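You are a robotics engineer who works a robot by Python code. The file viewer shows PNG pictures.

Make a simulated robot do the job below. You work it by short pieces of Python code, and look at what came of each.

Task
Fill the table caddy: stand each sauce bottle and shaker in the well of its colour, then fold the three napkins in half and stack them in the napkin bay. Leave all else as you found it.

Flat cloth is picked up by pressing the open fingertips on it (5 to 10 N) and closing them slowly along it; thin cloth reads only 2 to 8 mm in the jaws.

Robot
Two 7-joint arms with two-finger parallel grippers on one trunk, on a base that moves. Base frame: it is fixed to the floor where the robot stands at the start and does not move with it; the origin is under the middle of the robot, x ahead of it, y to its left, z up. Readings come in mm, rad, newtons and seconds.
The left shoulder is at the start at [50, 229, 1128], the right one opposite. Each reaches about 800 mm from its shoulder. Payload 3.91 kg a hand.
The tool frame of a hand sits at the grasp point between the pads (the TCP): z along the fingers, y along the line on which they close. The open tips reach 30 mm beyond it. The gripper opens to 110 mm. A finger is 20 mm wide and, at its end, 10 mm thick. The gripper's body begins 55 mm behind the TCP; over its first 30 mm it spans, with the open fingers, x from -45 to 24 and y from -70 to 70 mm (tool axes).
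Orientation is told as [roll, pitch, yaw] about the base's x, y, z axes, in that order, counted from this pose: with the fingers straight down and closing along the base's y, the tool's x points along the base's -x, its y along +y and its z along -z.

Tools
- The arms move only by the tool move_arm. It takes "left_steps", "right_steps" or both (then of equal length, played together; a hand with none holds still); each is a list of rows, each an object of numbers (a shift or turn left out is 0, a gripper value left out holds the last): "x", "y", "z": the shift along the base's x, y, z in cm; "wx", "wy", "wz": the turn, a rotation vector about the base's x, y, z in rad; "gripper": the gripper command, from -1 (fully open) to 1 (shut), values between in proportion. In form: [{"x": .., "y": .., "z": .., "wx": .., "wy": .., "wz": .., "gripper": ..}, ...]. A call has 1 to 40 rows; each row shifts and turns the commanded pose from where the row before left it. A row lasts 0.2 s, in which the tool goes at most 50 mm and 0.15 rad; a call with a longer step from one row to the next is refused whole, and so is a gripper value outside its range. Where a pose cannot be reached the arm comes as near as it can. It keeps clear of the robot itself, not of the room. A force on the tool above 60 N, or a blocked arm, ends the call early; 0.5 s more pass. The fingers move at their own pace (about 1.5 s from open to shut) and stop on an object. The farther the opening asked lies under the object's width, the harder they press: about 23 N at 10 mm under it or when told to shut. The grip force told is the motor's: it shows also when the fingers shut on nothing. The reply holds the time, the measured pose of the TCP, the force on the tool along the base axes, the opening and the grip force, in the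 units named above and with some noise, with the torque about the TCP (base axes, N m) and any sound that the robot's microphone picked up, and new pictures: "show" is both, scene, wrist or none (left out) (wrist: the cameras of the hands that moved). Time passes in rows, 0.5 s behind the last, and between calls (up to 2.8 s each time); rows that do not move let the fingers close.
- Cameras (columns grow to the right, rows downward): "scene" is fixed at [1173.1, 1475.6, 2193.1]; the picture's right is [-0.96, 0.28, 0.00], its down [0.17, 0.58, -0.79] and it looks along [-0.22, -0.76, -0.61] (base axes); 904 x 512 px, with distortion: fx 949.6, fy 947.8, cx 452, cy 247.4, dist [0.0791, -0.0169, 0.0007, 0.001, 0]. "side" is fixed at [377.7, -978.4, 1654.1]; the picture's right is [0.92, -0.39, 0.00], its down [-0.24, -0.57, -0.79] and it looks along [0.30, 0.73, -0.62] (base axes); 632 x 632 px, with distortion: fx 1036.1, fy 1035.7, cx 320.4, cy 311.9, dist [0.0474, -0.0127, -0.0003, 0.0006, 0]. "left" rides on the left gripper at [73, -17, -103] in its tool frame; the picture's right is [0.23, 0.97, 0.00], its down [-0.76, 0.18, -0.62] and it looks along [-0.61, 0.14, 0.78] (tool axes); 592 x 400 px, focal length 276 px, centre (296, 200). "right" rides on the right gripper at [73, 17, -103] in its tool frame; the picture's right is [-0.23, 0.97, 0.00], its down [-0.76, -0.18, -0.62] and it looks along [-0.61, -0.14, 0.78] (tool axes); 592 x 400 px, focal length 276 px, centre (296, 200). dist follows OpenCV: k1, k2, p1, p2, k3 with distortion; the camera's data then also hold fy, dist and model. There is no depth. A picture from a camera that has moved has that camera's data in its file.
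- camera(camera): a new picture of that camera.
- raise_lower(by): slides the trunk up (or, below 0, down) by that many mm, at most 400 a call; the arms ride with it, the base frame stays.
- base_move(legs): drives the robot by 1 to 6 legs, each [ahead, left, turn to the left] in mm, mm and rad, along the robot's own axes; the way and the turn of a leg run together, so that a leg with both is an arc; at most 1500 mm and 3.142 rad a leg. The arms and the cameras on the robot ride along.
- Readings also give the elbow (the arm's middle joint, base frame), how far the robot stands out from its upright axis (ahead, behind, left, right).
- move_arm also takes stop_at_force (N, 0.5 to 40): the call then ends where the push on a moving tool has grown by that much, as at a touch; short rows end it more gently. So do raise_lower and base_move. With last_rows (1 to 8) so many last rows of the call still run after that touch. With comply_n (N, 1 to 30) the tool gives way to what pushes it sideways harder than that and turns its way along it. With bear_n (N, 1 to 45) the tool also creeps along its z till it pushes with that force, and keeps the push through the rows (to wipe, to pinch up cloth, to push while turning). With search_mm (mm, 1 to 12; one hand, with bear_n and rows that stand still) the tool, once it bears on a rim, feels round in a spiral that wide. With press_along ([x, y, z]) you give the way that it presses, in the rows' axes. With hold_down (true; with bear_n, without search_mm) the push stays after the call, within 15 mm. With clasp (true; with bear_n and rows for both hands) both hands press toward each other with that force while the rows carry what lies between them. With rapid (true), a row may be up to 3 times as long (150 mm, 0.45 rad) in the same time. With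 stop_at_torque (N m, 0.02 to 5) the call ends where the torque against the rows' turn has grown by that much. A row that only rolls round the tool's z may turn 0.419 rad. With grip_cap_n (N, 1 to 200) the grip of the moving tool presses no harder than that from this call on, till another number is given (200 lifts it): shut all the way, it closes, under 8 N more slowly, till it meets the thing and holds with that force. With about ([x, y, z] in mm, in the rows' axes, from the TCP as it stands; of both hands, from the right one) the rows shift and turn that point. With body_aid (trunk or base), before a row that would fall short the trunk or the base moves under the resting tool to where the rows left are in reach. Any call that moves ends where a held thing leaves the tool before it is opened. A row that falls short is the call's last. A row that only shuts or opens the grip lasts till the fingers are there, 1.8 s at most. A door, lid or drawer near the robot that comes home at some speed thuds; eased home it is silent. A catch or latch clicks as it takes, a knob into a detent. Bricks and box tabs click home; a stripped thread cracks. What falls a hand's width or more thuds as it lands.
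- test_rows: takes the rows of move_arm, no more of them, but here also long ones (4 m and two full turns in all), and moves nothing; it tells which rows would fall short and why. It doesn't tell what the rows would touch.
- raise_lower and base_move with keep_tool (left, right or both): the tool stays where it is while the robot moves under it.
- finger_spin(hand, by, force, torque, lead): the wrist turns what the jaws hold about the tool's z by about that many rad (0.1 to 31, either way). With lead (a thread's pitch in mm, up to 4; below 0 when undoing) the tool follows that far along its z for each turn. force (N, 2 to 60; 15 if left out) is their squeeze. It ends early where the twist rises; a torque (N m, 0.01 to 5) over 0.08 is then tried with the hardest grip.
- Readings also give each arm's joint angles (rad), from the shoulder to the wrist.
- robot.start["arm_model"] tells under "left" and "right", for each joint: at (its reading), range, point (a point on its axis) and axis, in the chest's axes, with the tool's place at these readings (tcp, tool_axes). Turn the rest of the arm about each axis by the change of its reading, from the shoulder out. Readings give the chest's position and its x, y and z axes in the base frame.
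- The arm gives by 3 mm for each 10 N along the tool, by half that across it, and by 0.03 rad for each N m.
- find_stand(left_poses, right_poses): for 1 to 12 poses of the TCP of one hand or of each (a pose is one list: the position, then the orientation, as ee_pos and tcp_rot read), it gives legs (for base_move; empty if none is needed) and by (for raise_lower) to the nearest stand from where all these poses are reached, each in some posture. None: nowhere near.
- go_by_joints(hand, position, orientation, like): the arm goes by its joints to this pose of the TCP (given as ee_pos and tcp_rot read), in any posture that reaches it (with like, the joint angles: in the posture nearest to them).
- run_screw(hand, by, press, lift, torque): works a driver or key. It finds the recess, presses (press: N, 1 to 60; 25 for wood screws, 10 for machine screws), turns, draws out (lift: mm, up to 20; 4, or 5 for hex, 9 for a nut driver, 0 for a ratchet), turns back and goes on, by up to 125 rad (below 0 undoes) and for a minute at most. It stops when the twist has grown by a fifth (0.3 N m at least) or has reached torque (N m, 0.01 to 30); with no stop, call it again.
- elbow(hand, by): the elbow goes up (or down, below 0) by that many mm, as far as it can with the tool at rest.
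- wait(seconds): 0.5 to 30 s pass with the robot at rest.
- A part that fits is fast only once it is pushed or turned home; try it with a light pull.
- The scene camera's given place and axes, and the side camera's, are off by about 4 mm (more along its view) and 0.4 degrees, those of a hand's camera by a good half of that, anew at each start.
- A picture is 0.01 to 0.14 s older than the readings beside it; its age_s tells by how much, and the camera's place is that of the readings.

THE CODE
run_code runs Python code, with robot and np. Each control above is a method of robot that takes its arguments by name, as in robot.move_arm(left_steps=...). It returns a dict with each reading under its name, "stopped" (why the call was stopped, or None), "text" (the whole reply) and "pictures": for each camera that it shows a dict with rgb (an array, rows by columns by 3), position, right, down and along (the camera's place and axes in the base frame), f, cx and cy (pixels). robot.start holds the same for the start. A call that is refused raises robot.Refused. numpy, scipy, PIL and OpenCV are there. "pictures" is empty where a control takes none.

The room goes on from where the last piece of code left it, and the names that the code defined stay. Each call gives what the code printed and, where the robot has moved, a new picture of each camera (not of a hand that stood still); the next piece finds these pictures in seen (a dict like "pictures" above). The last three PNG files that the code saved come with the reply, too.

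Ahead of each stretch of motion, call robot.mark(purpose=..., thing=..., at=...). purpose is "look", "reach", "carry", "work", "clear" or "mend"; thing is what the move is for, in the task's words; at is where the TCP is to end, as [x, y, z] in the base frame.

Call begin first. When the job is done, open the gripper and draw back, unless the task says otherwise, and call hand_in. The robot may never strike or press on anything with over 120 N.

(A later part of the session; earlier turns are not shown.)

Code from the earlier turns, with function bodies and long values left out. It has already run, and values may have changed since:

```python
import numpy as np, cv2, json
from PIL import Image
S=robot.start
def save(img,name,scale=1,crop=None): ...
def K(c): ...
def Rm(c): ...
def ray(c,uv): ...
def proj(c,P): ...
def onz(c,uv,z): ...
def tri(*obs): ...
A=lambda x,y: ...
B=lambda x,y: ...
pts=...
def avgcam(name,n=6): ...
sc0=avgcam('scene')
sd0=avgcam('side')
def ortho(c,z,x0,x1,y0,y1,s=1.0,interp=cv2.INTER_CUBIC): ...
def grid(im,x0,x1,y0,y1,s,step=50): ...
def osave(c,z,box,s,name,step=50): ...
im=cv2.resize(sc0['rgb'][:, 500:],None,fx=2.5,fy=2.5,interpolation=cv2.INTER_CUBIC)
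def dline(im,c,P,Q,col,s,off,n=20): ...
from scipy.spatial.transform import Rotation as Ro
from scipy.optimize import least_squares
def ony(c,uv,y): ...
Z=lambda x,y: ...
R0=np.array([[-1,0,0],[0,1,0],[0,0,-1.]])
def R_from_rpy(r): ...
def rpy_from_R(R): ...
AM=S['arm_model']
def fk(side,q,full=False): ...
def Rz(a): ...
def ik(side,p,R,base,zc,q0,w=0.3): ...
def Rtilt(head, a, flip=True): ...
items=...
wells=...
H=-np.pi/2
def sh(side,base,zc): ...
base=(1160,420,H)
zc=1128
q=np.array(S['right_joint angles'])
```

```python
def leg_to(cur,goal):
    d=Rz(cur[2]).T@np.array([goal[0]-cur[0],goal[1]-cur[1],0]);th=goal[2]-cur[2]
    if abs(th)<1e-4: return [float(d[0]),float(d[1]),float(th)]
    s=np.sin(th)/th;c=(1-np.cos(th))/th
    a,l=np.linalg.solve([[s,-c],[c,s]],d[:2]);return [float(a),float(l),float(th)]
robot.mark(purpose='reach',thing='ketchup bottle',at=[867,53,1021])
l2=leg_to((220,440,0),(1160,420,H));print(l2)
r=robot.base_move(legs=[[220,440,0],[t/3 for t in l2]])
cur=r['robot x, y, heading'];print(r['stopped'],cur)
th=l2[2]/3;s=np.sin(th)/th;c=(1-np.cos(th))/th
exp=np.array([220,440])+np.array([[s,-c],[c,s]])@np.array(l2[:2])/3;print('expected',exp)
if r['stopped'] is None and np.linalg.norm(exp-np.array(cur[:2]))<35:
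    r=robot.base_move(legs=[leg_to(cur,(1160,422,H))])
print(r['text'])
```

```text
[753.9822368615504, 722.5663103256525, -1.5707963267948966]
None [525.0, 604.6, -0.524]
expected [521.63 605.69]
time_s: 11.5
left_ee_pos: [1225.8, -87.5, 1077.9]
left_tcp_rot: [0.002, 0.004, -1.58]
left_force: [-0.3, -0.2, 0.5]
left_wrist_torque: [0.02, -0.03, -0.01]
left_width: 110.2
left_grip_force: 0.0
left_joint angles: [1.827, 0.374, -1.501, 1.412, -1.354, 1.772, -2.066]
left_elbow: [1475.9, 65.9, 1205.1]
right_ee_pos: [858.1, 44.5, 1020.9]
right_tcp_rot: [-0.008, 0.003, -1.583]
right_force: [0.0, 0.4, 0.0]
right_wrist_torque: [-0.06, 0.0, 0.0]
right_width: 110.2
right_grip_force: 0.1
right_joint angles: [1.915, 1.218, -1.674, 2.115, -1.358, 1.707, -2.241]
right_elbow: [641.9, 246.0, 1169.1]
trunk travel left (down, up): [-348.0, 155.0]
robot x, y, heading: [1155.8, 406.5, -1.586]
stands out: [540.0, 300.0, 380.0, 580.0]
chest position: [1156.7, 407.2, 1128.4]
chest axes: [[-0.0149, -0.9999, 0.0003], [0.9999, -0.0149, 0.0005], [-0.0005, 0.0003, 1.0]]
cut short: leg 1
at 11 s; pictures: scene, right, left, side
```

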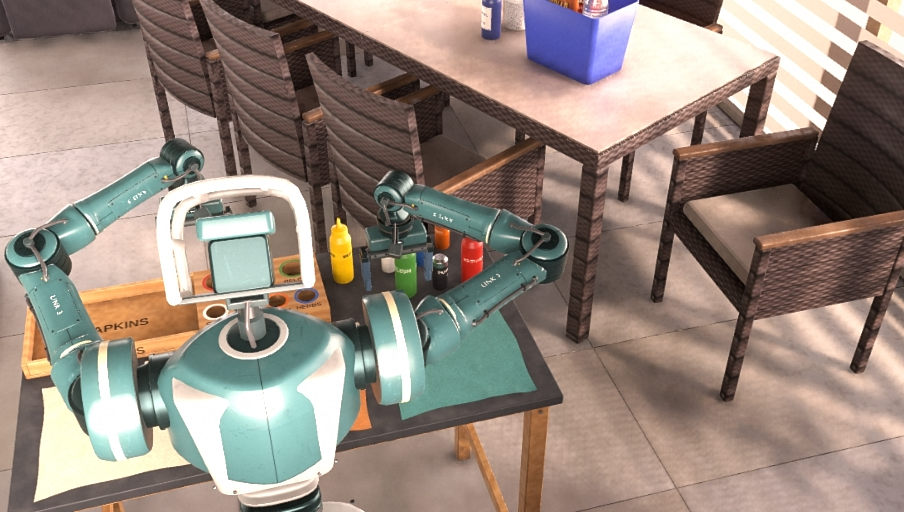

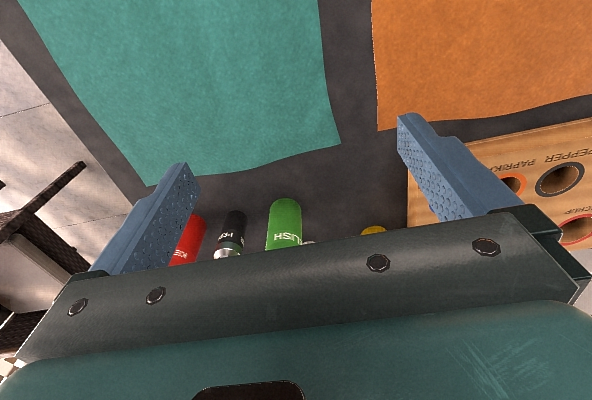

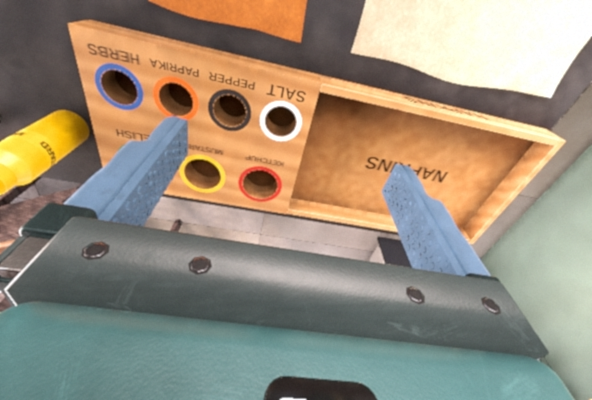

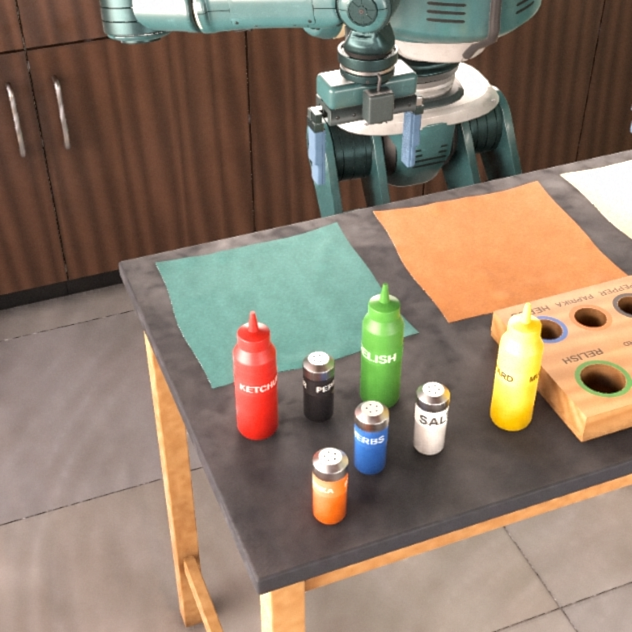

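```python
print({k:v for k,v in r.items() if k not in('pictures','text')})
cl=avgcam('left');cr=avgcam('right');sd1=avgcam('side');sc1=avgcam('scene')
d=np.abs(sd1['rgb'].astype(int)-sd0['rgb'].astype(int)).max(2);print('side diff',np.percentile(d[260:],[50,99,99.9]))
for uv in [(480,262),(530,190),(590,112)]: print('wall foot?',onz(cl,uv,0))
save(cl['rgb'],'a.png',2.5)
osave(cl,833,(950,1680,-350,-50),2.3,'b.png')
osave(cr,794,(560,1250,-300,200),2,'c.png');
```

```text
{'stopped': None, 'time_s': 11.5, 'left_ee_pos': [1225.8, -87.5, 1077.9], 'left_tcp_rot': [0.002, 0.004, -1.58], 'left_force': [-0.3, -0.2, 0.5], 'left_wrist_torque': [0.02, -0.03, -0.01], 'left_width': 110.2, 'left_grip_force': 0.0, 'left_joint angles': [1.827, 0.374, -1.501, 1.412, -1.354, 1.772, -2.066], 'left_elbow': [1475.9, 65.9, 1205.1], 'right_ee_pos': [858.1, 44.5, 1020.9], 'right_tcp_rot': [-0.008, 0.003, -1.583], 'right_force': [0.0, 0.4, 0.0], 'right_wrist_torque': [-0.06, 0.0, 0.0], 'right_width': 110.2, 'right_grip_force': 0.1, 'right_joint angles': [1.915, 1.218, -1.674, 2.115, -1.358, 1.707, -2.241], 'right_elbow': [641.9, 246.0, 1169.1], 'trunk travel left (down, up)': [-348.0, 155.0], 'robot x, y, heading': [1155.8, 406.5, -1.586], 'stands out': [540.0, 300.0, 380.0, 580.0], 'chest position': [1156.7, 407.2, 1128.4], 'chest axes': [[-0.0149, -0.9999, 0.0003], [0.9999, -0.0149, 0.0005], [-0.0005, 0.0003, 1.0]], 'cut short': 'leg 1'}
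side diff [ 13.  72. 114.]
wall foot? [ 2723.71 -1177.77     0.  ]
wall foot? [2614.98 -594.1     0.  ]
wall foot? [2562.55 -173.25    0.  ]
at 11 s; pictures: a.png, b.png, c.png
```

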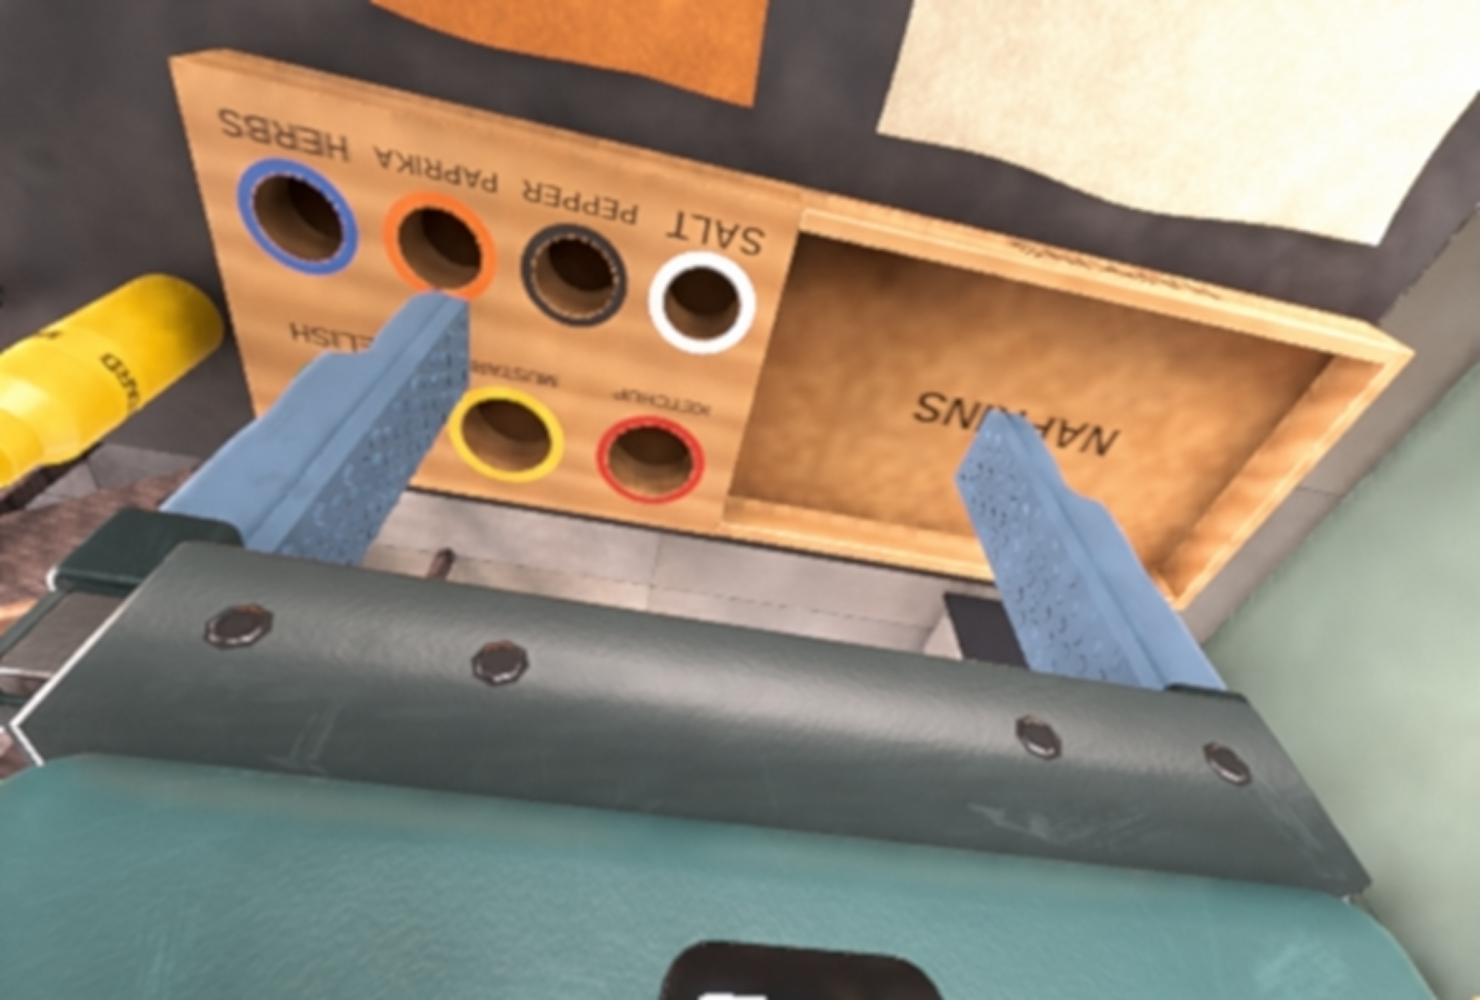

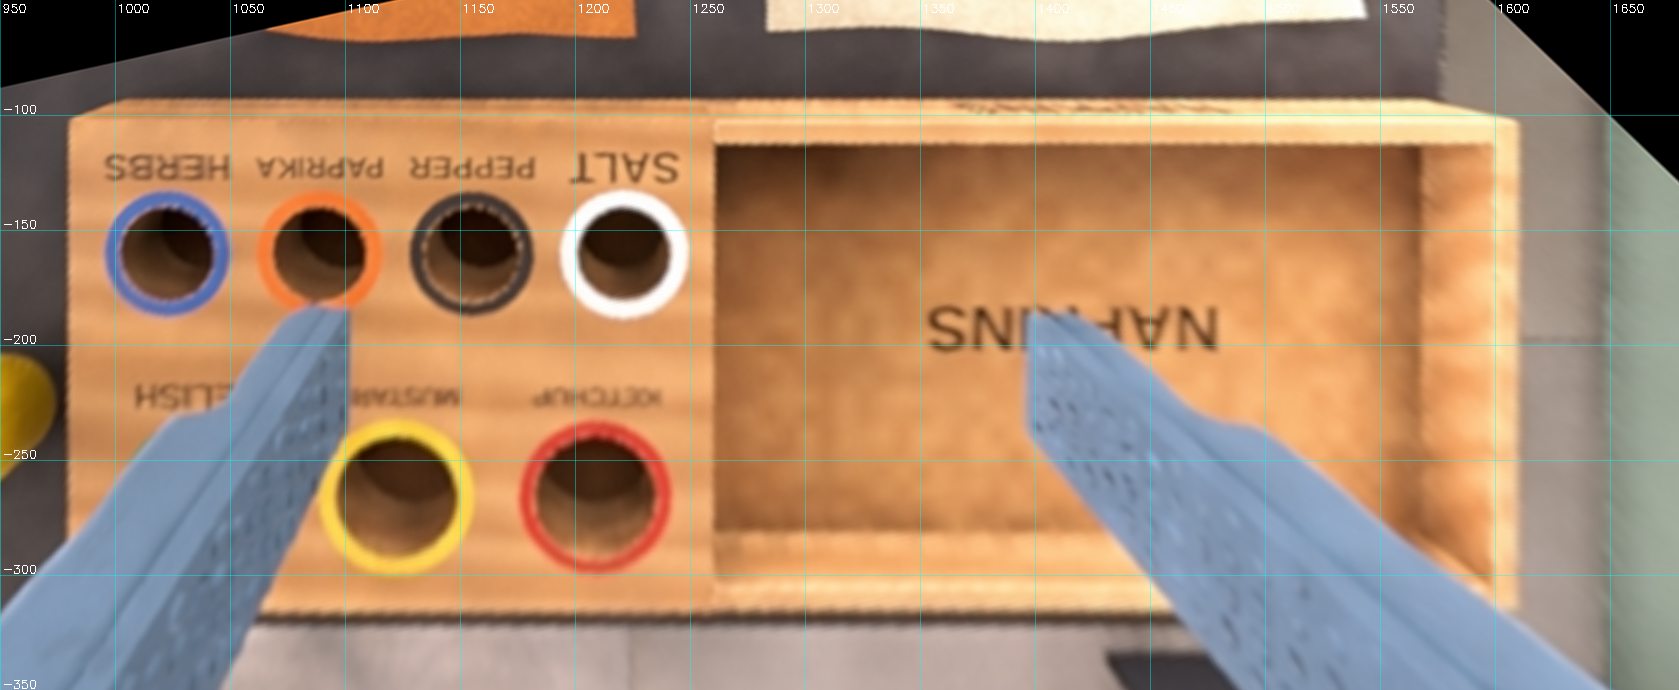

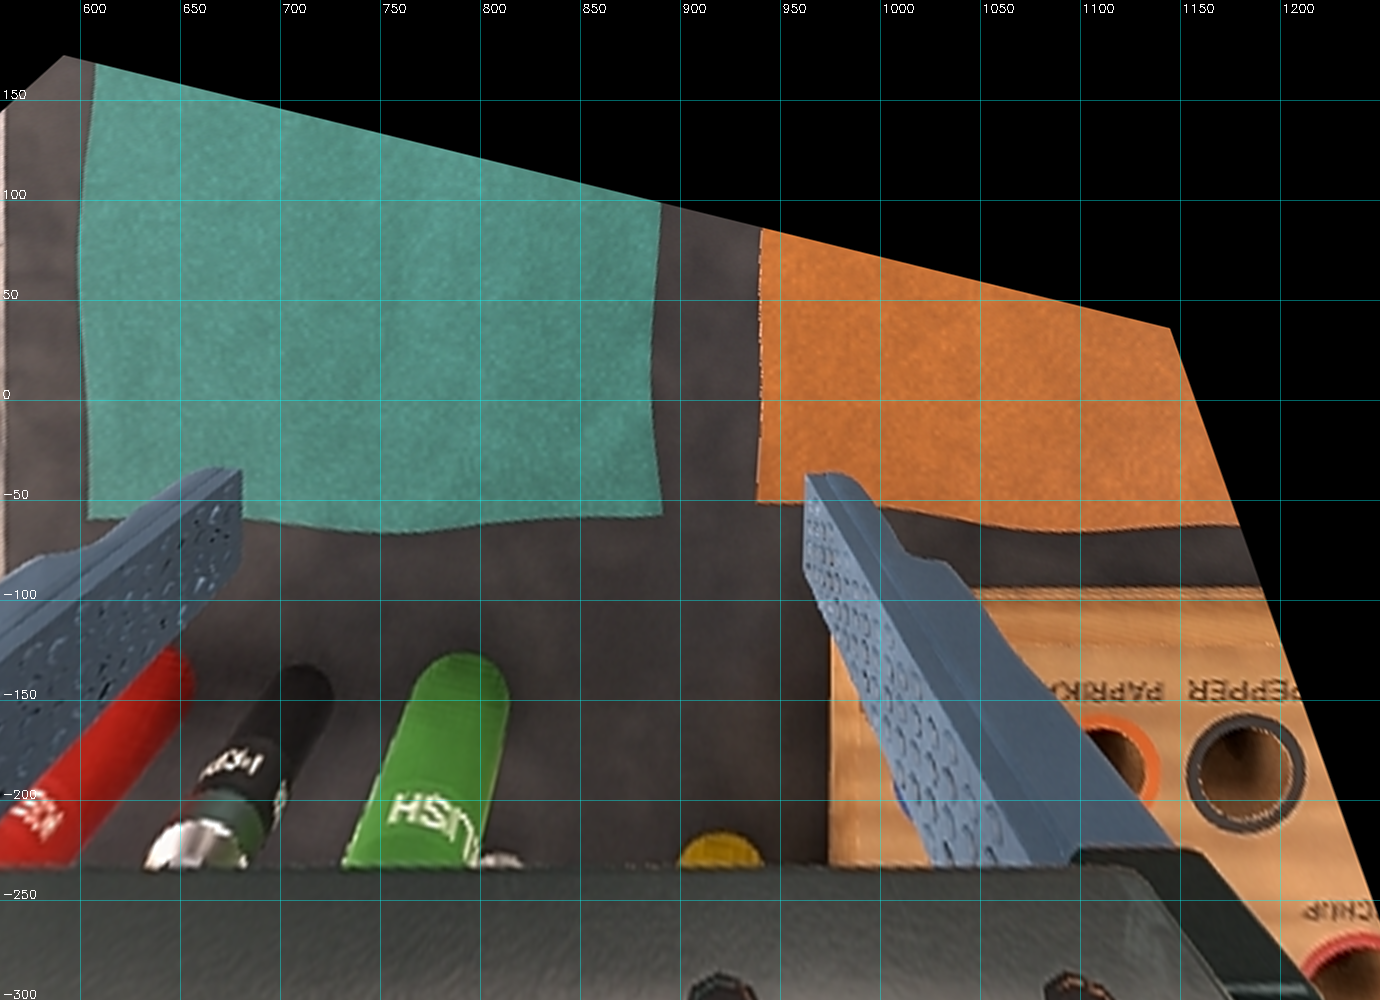

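```python
def shift(a,b,box):
    g=lambda im:cv2.cvtColor(im[box[1]:box[3],box[0]:box[2]],cv2.COLOR_RGB2GRAY).astype(np.float32)
    w=np.eye(2,3,dtype=np.float32)
    cc,w=cv2.findTransformECC(g(a),g(b),w,cv2.MOTION_TRANSLATION,(3,100,1e-6),None,1);return round(cc,3),w[:,2]
for box in [(220,300,450,540),(480,300,630,450),(240,540,330,620),(100,240,200,320),(0,400,140,600)]: print(shift(sd0['rgb'],sd1['rgb'],box))
for box in [(480,330,600,430),(600,150,800,400),(100,20,300,130)]: print(shift(sc0['rgb'],sc1['rgb'],box))
print(sd0['rgb'][260:].mean((0,1)),sd1['rgb'][260:].mean((0,1)))
save(sd1['rgb'],'a.png',3,(250,0,632,260))
Image.fromarray(np.clip(np.abs(sd1['rgb'].astype(int)-sd0['rgb'].astype(int))*2,0,255).astype(np.uint8)).save('b.png')
```

```text
(0.96, array([-0.01,  0.04], dtype=float32))
(0.978, array([-0.09,  0.13], dtype=float32))
(0.969, array([-0.16,  0.03], dtype=float32))
(0.986, array([-0.1 ,  0.02], dtype=float32))
(0.416, array([ 7.38, -2.25], dtype=float32))
(0.943, array([-0.07,  0.12], dtype=float32))
(0.372, array([-0.23, -0.09], dtype=float32))
(0.996, array([0.01, 0.01], dtype=float32))
[153.33 136.28 116.41] [157.81 138.77 119.33]
at 11 s; pictures: a.png, b.png
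```

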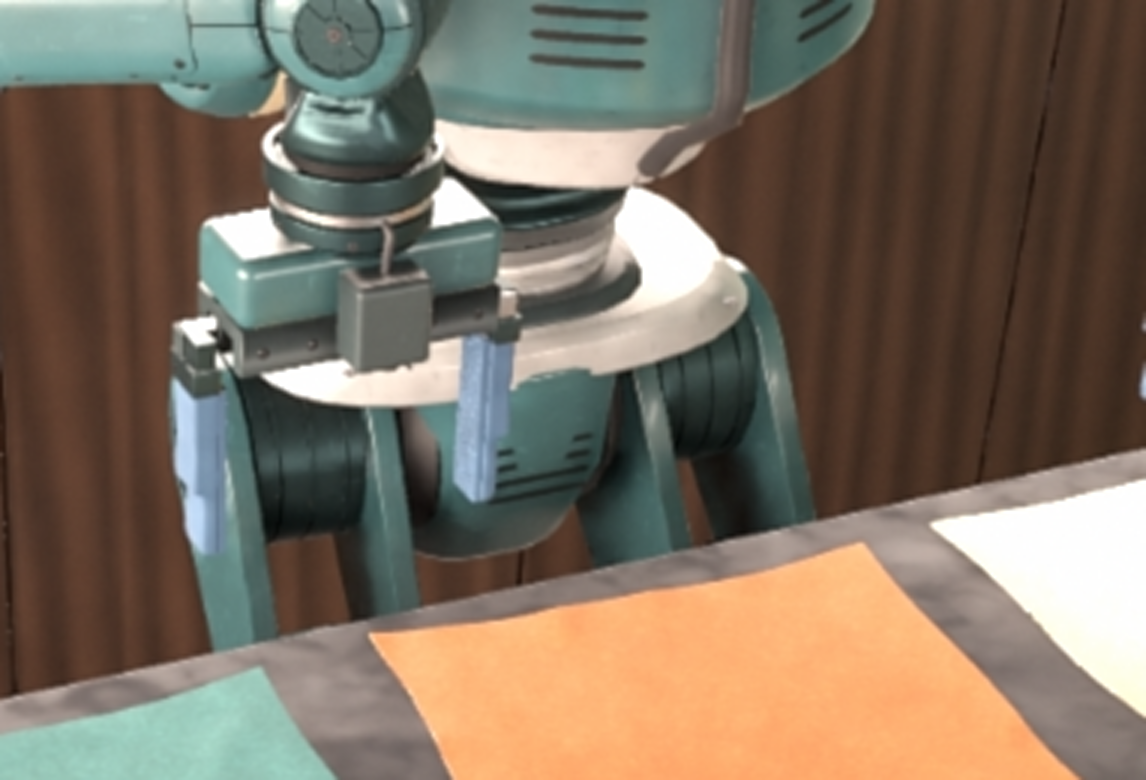

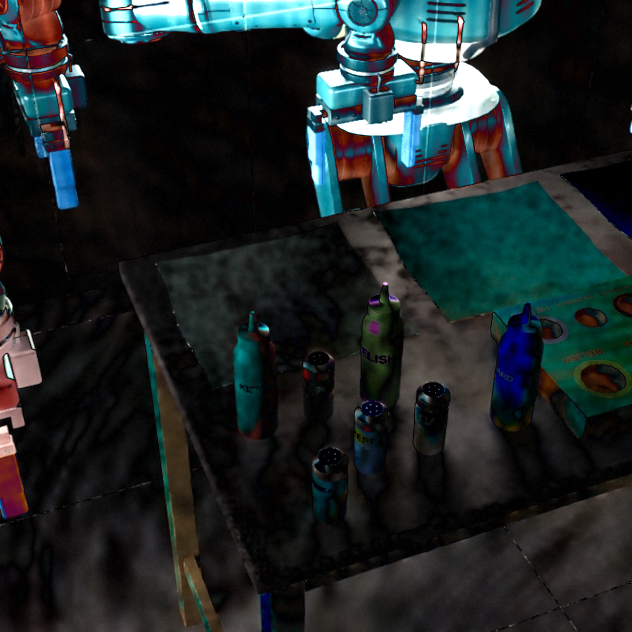

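```python
L=lambda x,y:((x+.5)/2.5-.5,(y+.5)/2.5-.5)
cams={'sc':sc0,'sd':sd0,'L1':cl,'R1':cr,'L0':S['pictures']['left']}
pj=lambda c,x,y,z:tuple(proj(c,[x,y,z])[0])
obs=[]
def O(n,c,uv): obs.append((n,c,np.array(uv,float)))
names={'green c near-left':'g_xy+','green far-left':'g_Xy+','green far-right':'g_Xy-','green near-right':'g_xy-','or near-left':'o_xy+','or far-left':'o_Xy+','or near-right':'o_xy-','wh near-left':'w_xy+',
'red tip':'ketchup','grn tip':'relish','yel tip':'mustard','salt':'salt','pepper':'pepper','herbs':'herbs','paprika':'paprika','w relish':'W_relish','w paprika':'W_paprika','table corner':'t0','caddy c':'c_xy-'}
for k,(a,b) in pts.items(): O(names[k],'sc',a);O(names[k],'sd',b)
for n,a in {'o_Xy-':A(658,488),'w_xy-':A(565,510),'w_Xy-':A(126,596),'w_Xy+':A(103,936),'W_ketchup':A(652,273),'W_mustard':A(766,255),'W_salt':A(647,366),'W_pepper':A(739,348),'W_herbs':A(919,315),'c_Xy+':A(66,524)}.items():O(n,'sc',a)
O('W_herbs','sd',pj(sd0,1031,-149.7,833));O('W_pepper','sd',pj(sd0,1161.5,-150.8,833));O('c_xy+','sd',pj(sd0,988.7,-91.3,833))
for n,a in {'c_xy+':L(171,60),'c_Xy+':L(1413,352),'o_Xy-':L(752,106),'w_xy-':L(878,131),'w_Xy-':L(1379,245)}.items():O(n,'L1',a)
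for n,a in {'W_herbs':(1022.6,-160.2),'W_paprika':(1088.9,-160.2),'W_pepper':(1155,-160.4),'W_salt':(1221.1,-160.6),'W_mustard':(1122.4,-266),'W_ketchup':(1208.7,-266.5)}.items():O(n,'L1',pj(cl,*a,833))
for n,a in {'g_xy-':(604,-59.3),'g_Xy-':(891,-57.5),'o_xy-':(938.3,-51.3),'W_pepper':(1182.7,-186.5)}.items():O(n,'R1',pj(cr,*a,794))
O('g_xy-','L0',(187,127));O('g_xy+','L0',(367,169));O('t0','L0',(392,142))
def adj(c,d):
    c2=dict(c);R=Rm(c)@Ro.from_rotvec(d[3:6]).as_matrix().T
    c2['position']=np.array(c['position'])+d[:3];c2['right'],c2['down'],c2['along']=R;return c2
def BA(cams,obs,sig):
    cn=list(cams);pn=sorted({o[0] for o in obs});P0=[]
    for n in pn:
        oo=[(cams[c],uv) for m,c,uv in obs if m==n]
        P0.append(tri(*oo)[0] if len(oo)>1 else onz(*oo[0],798))
    def f(x):
        D=x[:6*len(cn)].reshape(-1,6);P=x[6*len(cn):-2].reshape(-1,3);res=[]
        for i,c in enumerate(cn):
            cc=adj(cams[c],D[i]*[1,1,1,.001,.001,.001]);oo=[o for o in obs if o[1]==c]
            res+=list(((proj(cc,[P[pn.index(o[0])] for o in oo])-np.array([o[2] for o in oo]))/.6).ravel())
            res+=list(D[i]/sig[c])
        for n,p in zip(pn,P):
            if n[:2] in('g_','o_','w_'):res.append((p[2]-x[-2])/1.5)
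            if n[:2] in('W_','c_'):res.append((p[2]-x[-1])/.3)
        return np.array(res)
    x0=np.r_[np.zeros(6*len(cn)),np.ravel(P0),798,838]
    s=least_squares(f,x0,loss='soft_l1',f_scale=2)
    D=s.x[:6*len(cn)].reshape(-1,6)
    return {c:adj(cams[c],D[i]*[1,1,1,.001,.001,.001]) for i,c in enumerate(cn)},dict(zip(pn,s.x[6*len(cn):-2].reshape(-1,3))),dict(zip(cn,D)),s.x[-2:],s.cost
sig={'sc':np.array([5,5,5,6,6,6]),'sd':np.array([5,5,5,6,6,6])}
for c in('L1','R1','L0'):sig[c]=np.array([3,3,3,6,6,6])
CA,PT,DD,zz,cost=BA(cams,obs,sig)
print(zz,cost)
for k,v in DD.items():print(k,v)
for k,v in PT.items():print(k,v)
```

```text
[797.91 837.24] 19.52080604931959
sc [ 0.65 -0.44  0.56 -2.04  4.62 -0.65]
sd [ 0.98 -0.51 -2.07 -1.93 -2.52  6.31]
L1 [-0.94  2.36 -1.03  3.74  2.8  -2.64]
R1 [  2.28  -1.36   0.83  -3.51 -13.06  -0.21]
L0 [-1.87 -0.53  0.72  1.18  3.69 -6.28]
W_herbs [1023.45 -153.99  837.29]
W_ketchup [1206.15 -258.49  837.25]
W_mustard [1121.65 -257.6   837.24]
W_paprika [1088.4  -154.02  837.29]
W_pepper [1153.64 -154.14  837.24]
W_relish [1036.93 -257.93  837.28]
W_salt [1218.85 -154.36  837.22]
c_Xy+ [1599.51  -98.7   837.21]
c_xy+ [981.76 -96.88 837.22]
c_xy- [ 980.43 -306.19  837.2 ]
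g_Xy+ [902.59 225.01 796.7 ]
g_Xy- [897.37 -58.76 797.81]
g_xy+ [622.59 224.45 798.72]
g_xy- [615.67 -58.4  797.79]
herbs [ 741.99 -244.88  881.32]
ketchup [ 645.16 -142.36  968.15]
mustard [ 926.19 -240.91  966.28]
o_Xy+ [1245.6   216.37  797.19]
o_Xy- [1225.68  -66.72  797.8 ]
o_xy+ [964.11 229.93 799.04]
o_xy- [944.5  -53.44 797.32]
paprika [ 672.67 -293.5   881.74]
pepper [ 719.58 -147.33  881.5 ]
relish [ 798.81 -148.76  967.72]
salt [ 816.94 -242.45  881.04]
t0 [573.91 246.39 796.37]
w_Xy+ [1569.93  226.1   797.91]
w_Xy- [1571.23  -57.95  800.6 ]
w_xy+ [1288.99  219.7   797.31]
w_xy- [1289.14  -63.89  797.38]
at 11 s; pictures: none, as the robot has not moved
```

```python
from scipy.interpolate import PchipInterpolator
from scipy.spatial.transform import Slerp
st=r
def pose(side): return np.array(st[side+'_ee_pos'],float),R_from_rpy(st[side+'_tcp_rot'])
gv=lambda w: float(np.clip(1-2*w/110,-1,1))
def dense(p0,R0_,wps,blend=25):
    # polyline with rounded corners; returns dense positions and rotations
    P=[np.array(p0,float)]+[np.array(w[0],float) for w in wps];Rs=[R0_]
    for w in wps: Rs.append(w[1] if len(w)>1 and w[1] is not None else Rs[-1])
    seg=[max(np.linalg.norm(P[i+1]-P[i]),280*Ro.from_matrix(Rs[i+1]@Rs[i].T).magnitude(),1e-3) for i in range(len(wps))]
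    s=np.r_[0,np.cumsum(seg)];P=np.array(P)
    lin=lambda t:np.stack([np.interp(t,s,P[:,k]) for k in range(3)],-1)
    t=np.linspace(0,s[-1],600);X=lin(t)
    for i in range(1,len(wps)):
        b=wps[i-1][2] if len(wps[i-1])>2 else blend
        b=min(b,seg[i-1]*.5,seg[i]*.5)
        if b<=0: continue
        m=(t>s[i]-b)&(t<s[i]+b);u=((t[m]-s[i]+b)/(2*b))[:,None]
        X[m]=(1-u)**2*lin(s[i]-b)+2*u*(1-u)*P[i]+u**2*lin(s[i]+b)
    return t,X,Slerp(s,Ro.from_matrix(np.array(Rs)))
def prof(n,ease=.25):
    u=np.linspace(0,1,400);v=np.minimum(1,np.minimum(u,1-u)/ease+.15);c=np.r_[0,np.cumsum((v[1:]+v[:-1])/2)];c/=c[-1]
    return np.interp(np.arange(n+1)/n,u,c)
def nrows(side,wps,v,blend=25):
    t,_,_=dense(*pose(side),wps,blend);return max(2,int(np.ceil(t[-1]/v*1.23)))
def mkrows(side,wps,n,w=None,blend=25,w_at=0):
    t,X,sl=dense(*pose(side),wps,blend);tt=np.clip(prof(n)*t[-1],0,t[-1])
    Pp=np.stack([np.interp(tt,t,X[:,k]) for k in range(3)],-1);Rr=sl(tt);rows=[]
    for i in range(n):
        d=(Pp[i+1]-Pp[i])/10;rv=(Rr[i+1]*Rr[i].inv()).as_rotvec()
        row=dict(x=float(d[0]),y=float(d[1]),z=float(d[2]),wx=float(rv[0]),wy=float(rv[1]),wz=float(rv[2]))
        if w is not None and i>=w_at: row['gripper']=gv(w)
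        rows.append(row)
    return rows
def brief(r,sides=('left','right')):
    print('t',r['time_s'],'stopped:',r['stopped'],{k:v for k,v in r.items() if k not in S and k!='pictures'})
    for s in sides:
        print(' ',s,r[s+'_ee_pos'],r[s+'_tcp_rot'],'F',r[s+'_force'],'T',r[s+'_wrist_torque'],'w',r[s+'_width'],'g',r[s+'_grip_force'],'q',r[s+'_joint angles'],'el',r[s+'_elbow'])
def plan(right=None,left=None,v=40,wr=None,wl=None,n=None,blend=25,w_at=0):
    if n is None: n=max([nrows(s,w,v,blend) for s,w in(('right',right),('left',left)) if w])
    kw={}
    if right: kw['right_steps']=mkrows('right',right,n,wr,blend,w_at)
    if left: kw['left_steps']=mkrows('left',left,n,wl,blend,w_at)
    return kw
def run(kw,quiet=False,**opt):
    global st
    st=robot.move_arm(**kw,**opt)
    if not quiet: brief(st,[s for s in('left','right') if s+'_steps' in kw])
    return st
def Ryaw(y): return R_from_rpy([0,0,y])
for k in items: items[k]=PT[k][:2].copy();wells[k]=PT['W_'+k][:2].copy()
ZT=798.;ZC=837.3
Rk=Rtilt(H-.22,np.radians(45));G=np.array([*items['ketchup'],ZT+100]);pre=G-85*Rk[:,2]
p0,Rc=pose('right')
Rmid=Rtilt(H-.1,np.radians(20))@Rz(-np.pi/2)
kw=plan(right=[(p0*.5+pre*.5+[0,15,10],Rmid),(pre,Rk)],left=[((1400,60,1040),Ryaw(0))],wr=74,wl=50,v=40)
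print(len(kw['right_steps']),pre)
print(robot.test_rows(**kw)['text'])
```

```text
30 [658.28 -83.71 958.1 ]
every row is in reach
at 11 s; pictures: scene, side
```

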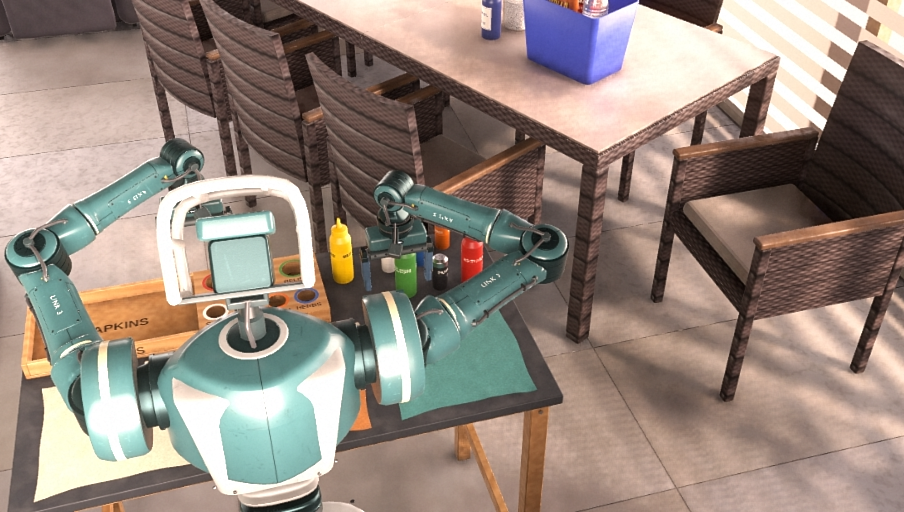

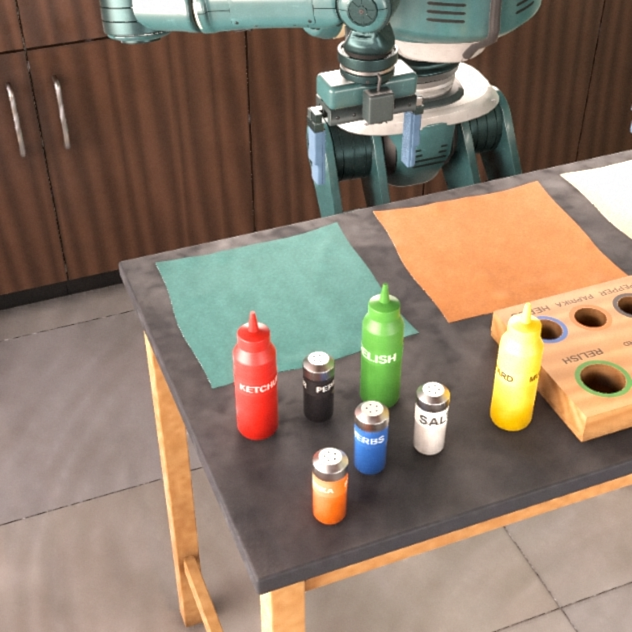

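```python
robot.mark(purpose='reach',thing='ketchup bottle',at=[float(t) for t in G])
run(kw)
cr=avgcam('right',4);sdn=avgcam('side',3)
def circ(im,c,ctr,rad,col,s,off=(0,0)):
    a=np.linspace(0,2*np.pi,60);P=np.array(ctr)+rad*np.stack([np.cos(a),np.sin(a),0*a],1)
    p=((proj(c,P)-np.array(off)+.5)*s-.5);cv2.polylines(im,[(p*16).astype(np.int32)],False,col,1,cv2.LINE_AA,4)
BOT=('ketchup','relish','mustard')
def overlay(c,name,s=2.5,keys=None,wl=False,crop=None):
    a=c['rgb'];off=(0,0)
    if crop: a=a[crop[1]:crop[3],crop[0]:crop[2]];off=crop[:2]
    im=cv2.resize(a,None,fx=s,fy=s,interpolation=cv2.INTER_CUBIC)
    for k in (keys if keys is not None else items):
        x,y=items[k]
        for z,rad in ([(0,23),(115,23),(170,2.5)] if k in BOT else [(0,17),(83,12),(78,17)]): circ(im,c,(x,y,ZT+z),rad,(0,255,255),s,off)
    if wl:
        for k in wells: circ(im,c,(*wells[k],ZC),26 if k in BOT else 20,(0,255,255),s,off)
    Image.fromarray(im).save(name);return im
overlay(cr,'a.png');overlay(adj(sdn,DD['sd']*[1,1,1,.001,.001,.001]),'b.png',3,crop=(150,180,600,560));
```

```text
t 17.8 stopped: None {"left joints allow a turn about the tool's z of": [2.443, -3.491], "right joints allow a turn about the tool's z of": [2.094, -3.665]}
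  left [1401.1, 59.5, 1040.8] [-0.002, 0.002, 0.002] F [-0.3, -0.2, 0.2] T [0.02, -0.04, 0.0] w 50.0 g 0.3 q [1.899, 1.138, -1.562, 2.204, -1.276, 1.733, -0.463] el [1655.9, 209.1, 1176.0]
  right [658.0, -84.0, 957.6] [-0.002, 0.787, 1.349] F [-1.1, 0.1, 0.0] T [-0.02, -0.14, 0.12] w 74.2 g 0.0 q [1.56, 1.548, -1.677, 1.862, -2.112, 0.812, 0.752] el [618.1, 338.0, 1125.9]
at 18 s; pictures: scene, right, left, side, a.png, b.png
```

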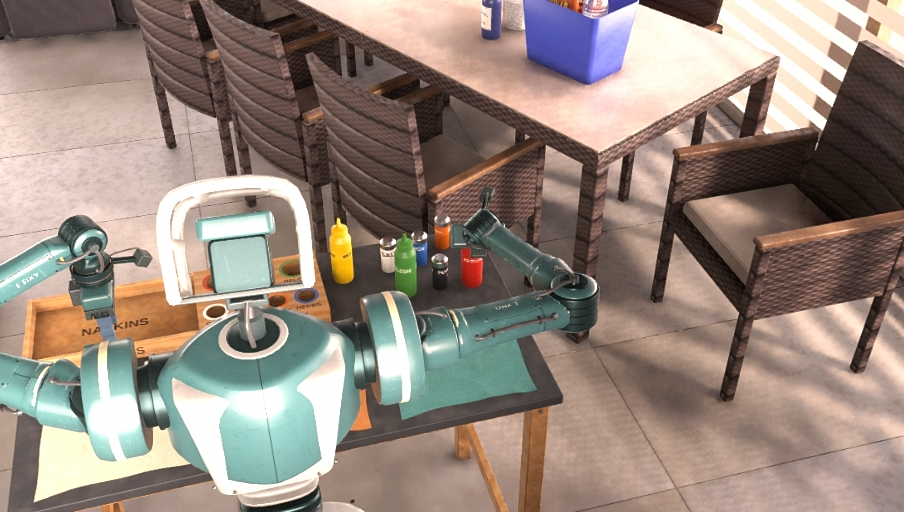

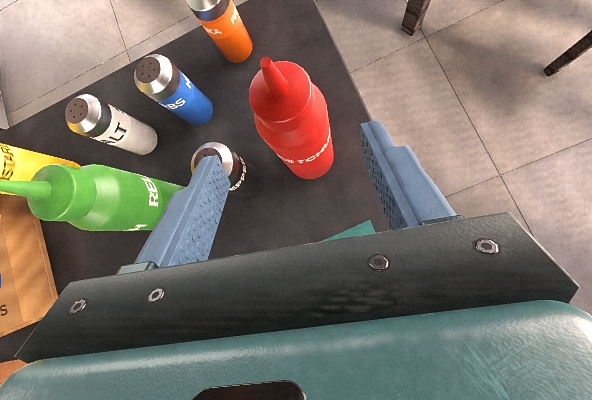

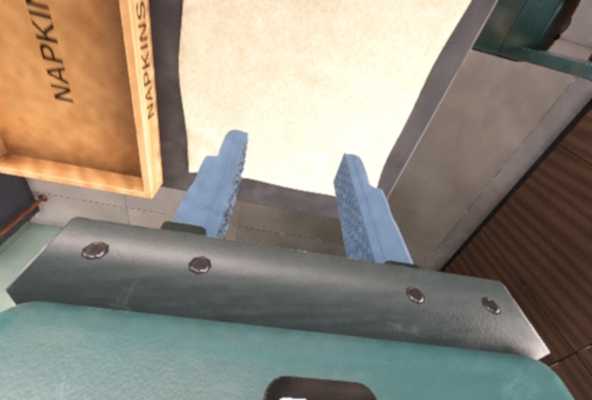

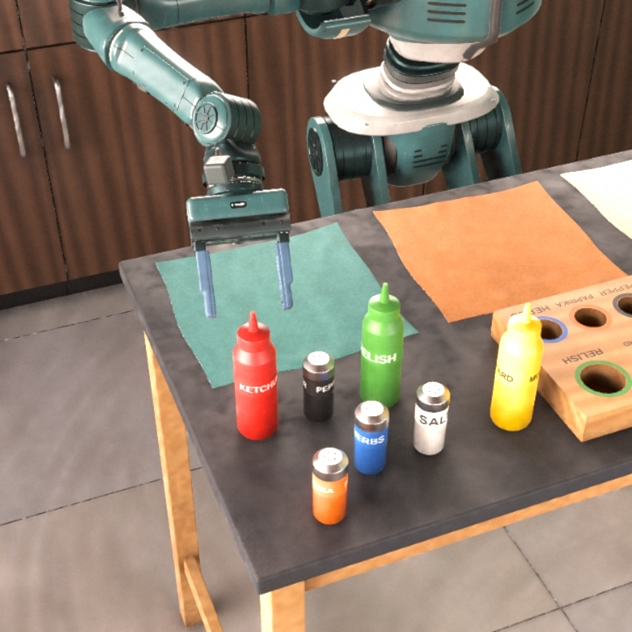

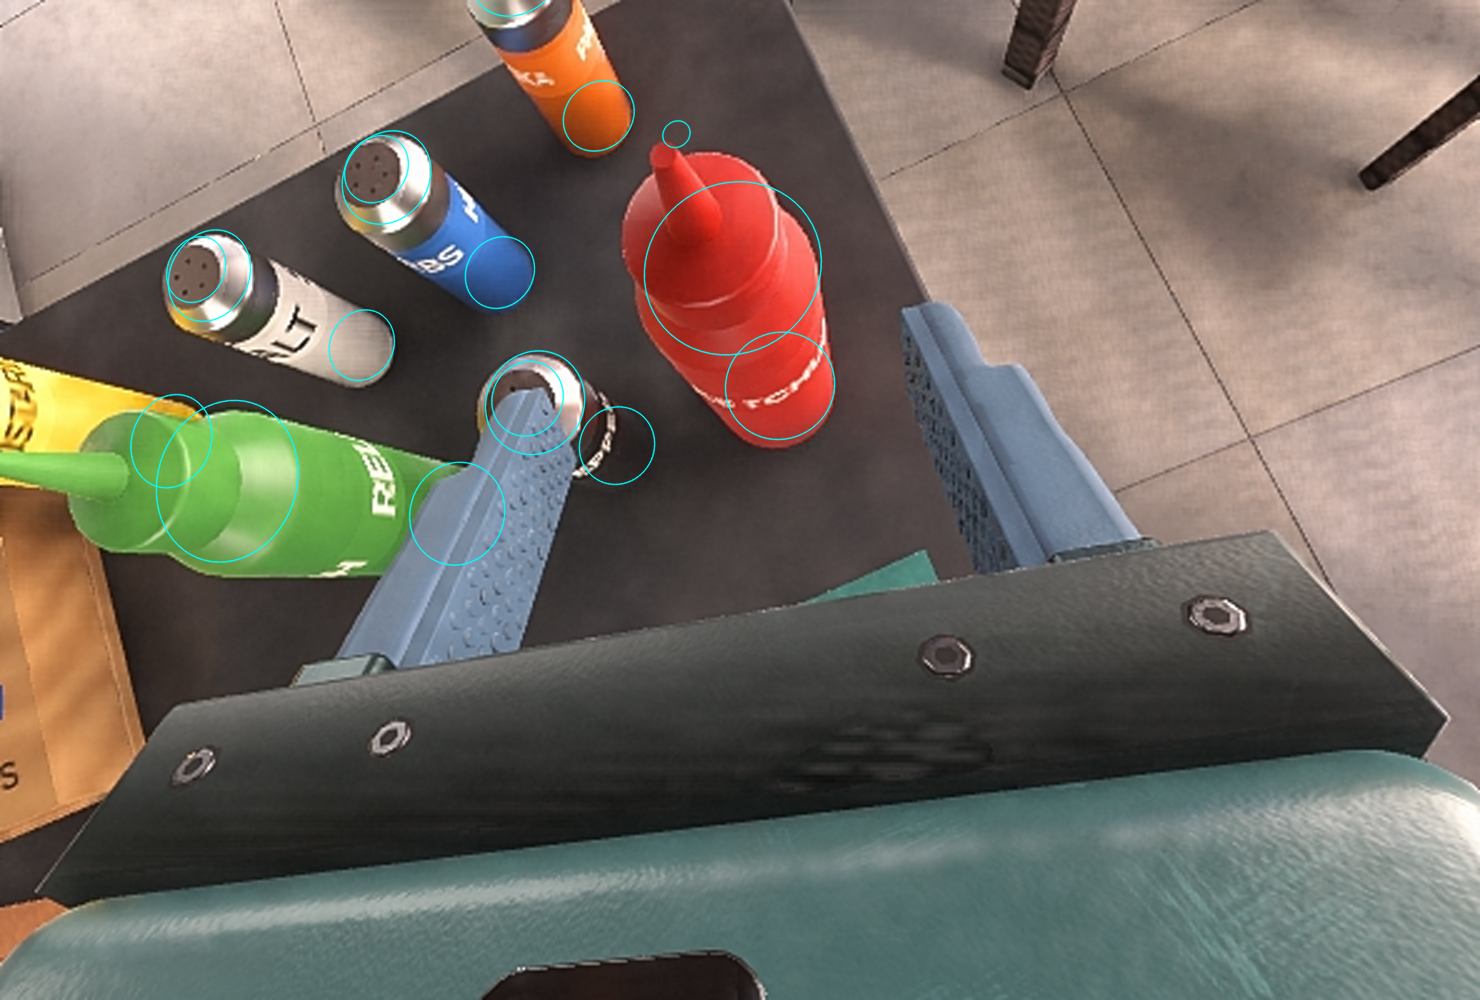

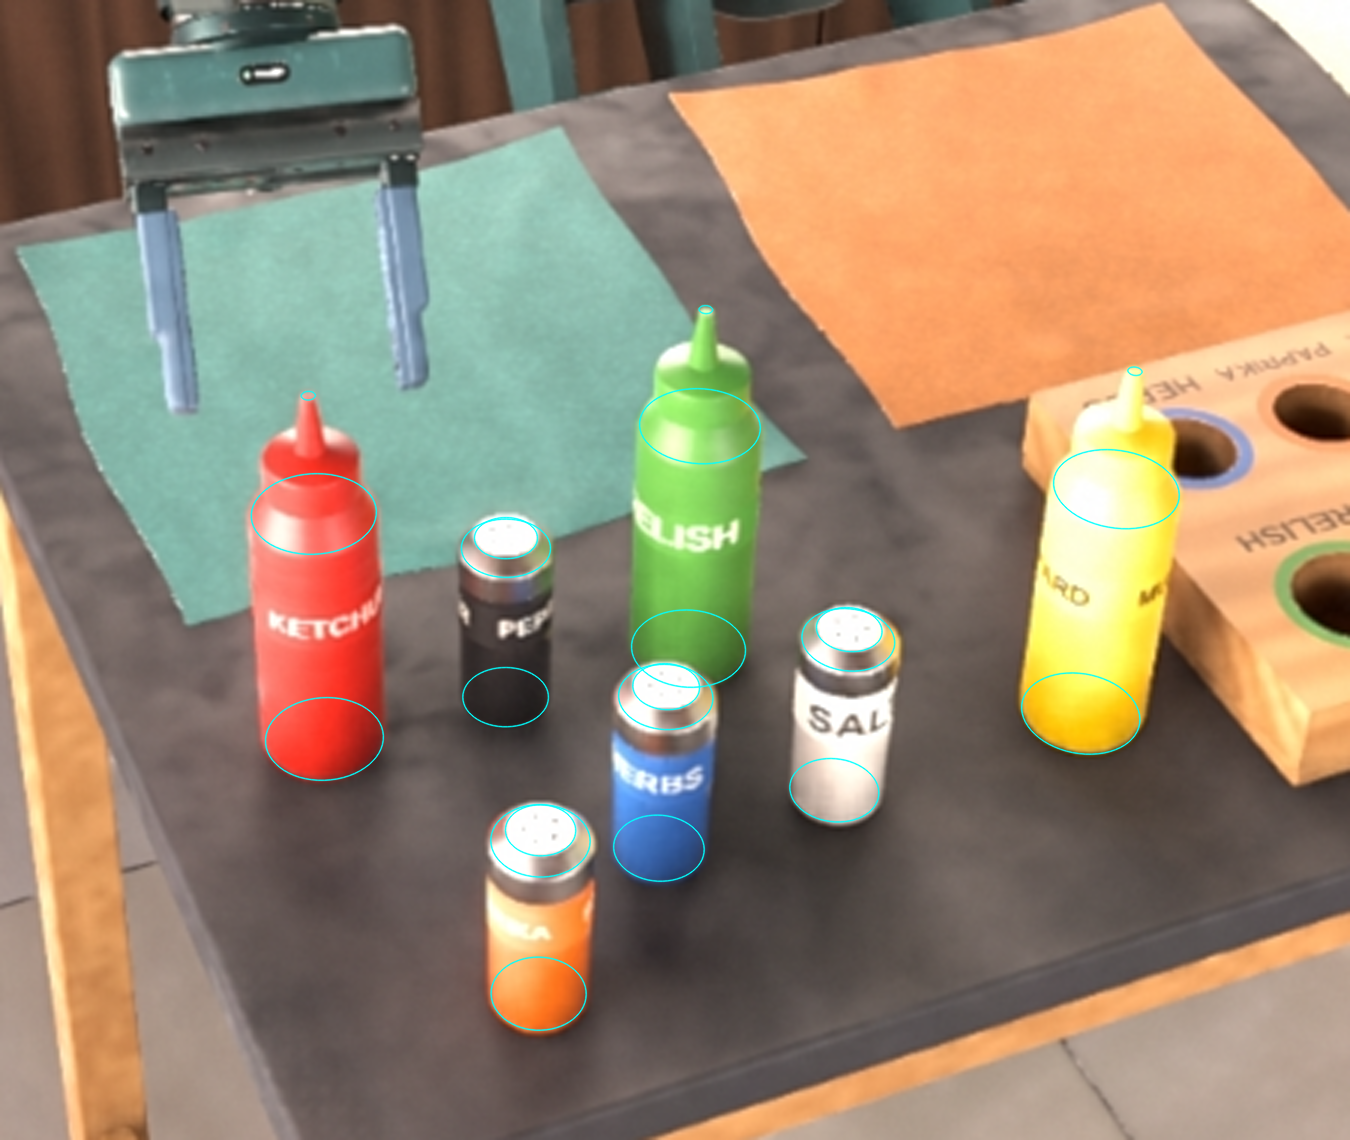

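```python
def toolpts(side,Pt,s=None):
    p,R=pose(side) if s is None else s; return p+np.atleast_2d(Pt)@R.T
def fing(c,side,w,name,s=5,crop=(150,90,450,260),sp=None):
    im=cv2.resize(c['rgb'][crop[1]:crop[3],crop[0]:crop[2]],None,fx=s,fy=s,interpolation=cv2.INTER_CUBIC)
    for sg in(-1,1):
        y=sg*w/2
        for poly in ([(10,y,-45),(10,y,30),(-10,y,30),(-10,y,-45)],[(10,y,30),(10,y+sg*10,30),(10,y+sg*10,10)]):
            p=(proj(c,toolpts(side,poly,sp))-np.array(crop[:2])+.5)*s-.5
            cv2.polylines(im,[(p*16).astype(np.int32)],False,(255,255,0),1,cv2.LINE_AA,4)
    Image.fromarray(im).save(name)
fing(cr,'right',74.2,'a.png')
fing(S['pictures']['right'],'right',110.2,'b.png',sp=(np.array(S['right_ee_pos']),R_from_rpy(S['right_tcp_rot'])))
o=[('ketchup',L(664,157)),('herbs',L(371,174)),('salt',L(195,273))]
def f(d): return np.concatenate([proj(cr,PT[k]+d)[0]-uv for k,uv in o])
s=least_squares(f,np.zeros(3));print(s.x,s.fun)
for k,uv in o: print(k,onz(cr,uv,PT[k][2])-PT[k])
print('green corner',onz(cr,L(925,550),ZT)-PT['g_xy-'])
p,R=pose('right');print((np.array(cr['position'])-p)@R, Rm(cr)@R)
```

```text
[ 3.48  0.18 -3.01] [-0.39 -1.67  0.64  1.57  0.11  1.63]
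ketchup [3.55 3.15 0.  ]
herbs [2.09 1.31 0.  ]
salt [0.56 1.41 0.  ]
green corner [2.12 2.02 0.21]
[  71.92   16.6  -101.83] [[-0.23  0.97 -0.  ]
 [-0.76 -0.18 -0.62]
 [-0.61 -0.14  0.78]]
at 18 s; pictures: a.png, b.png
```

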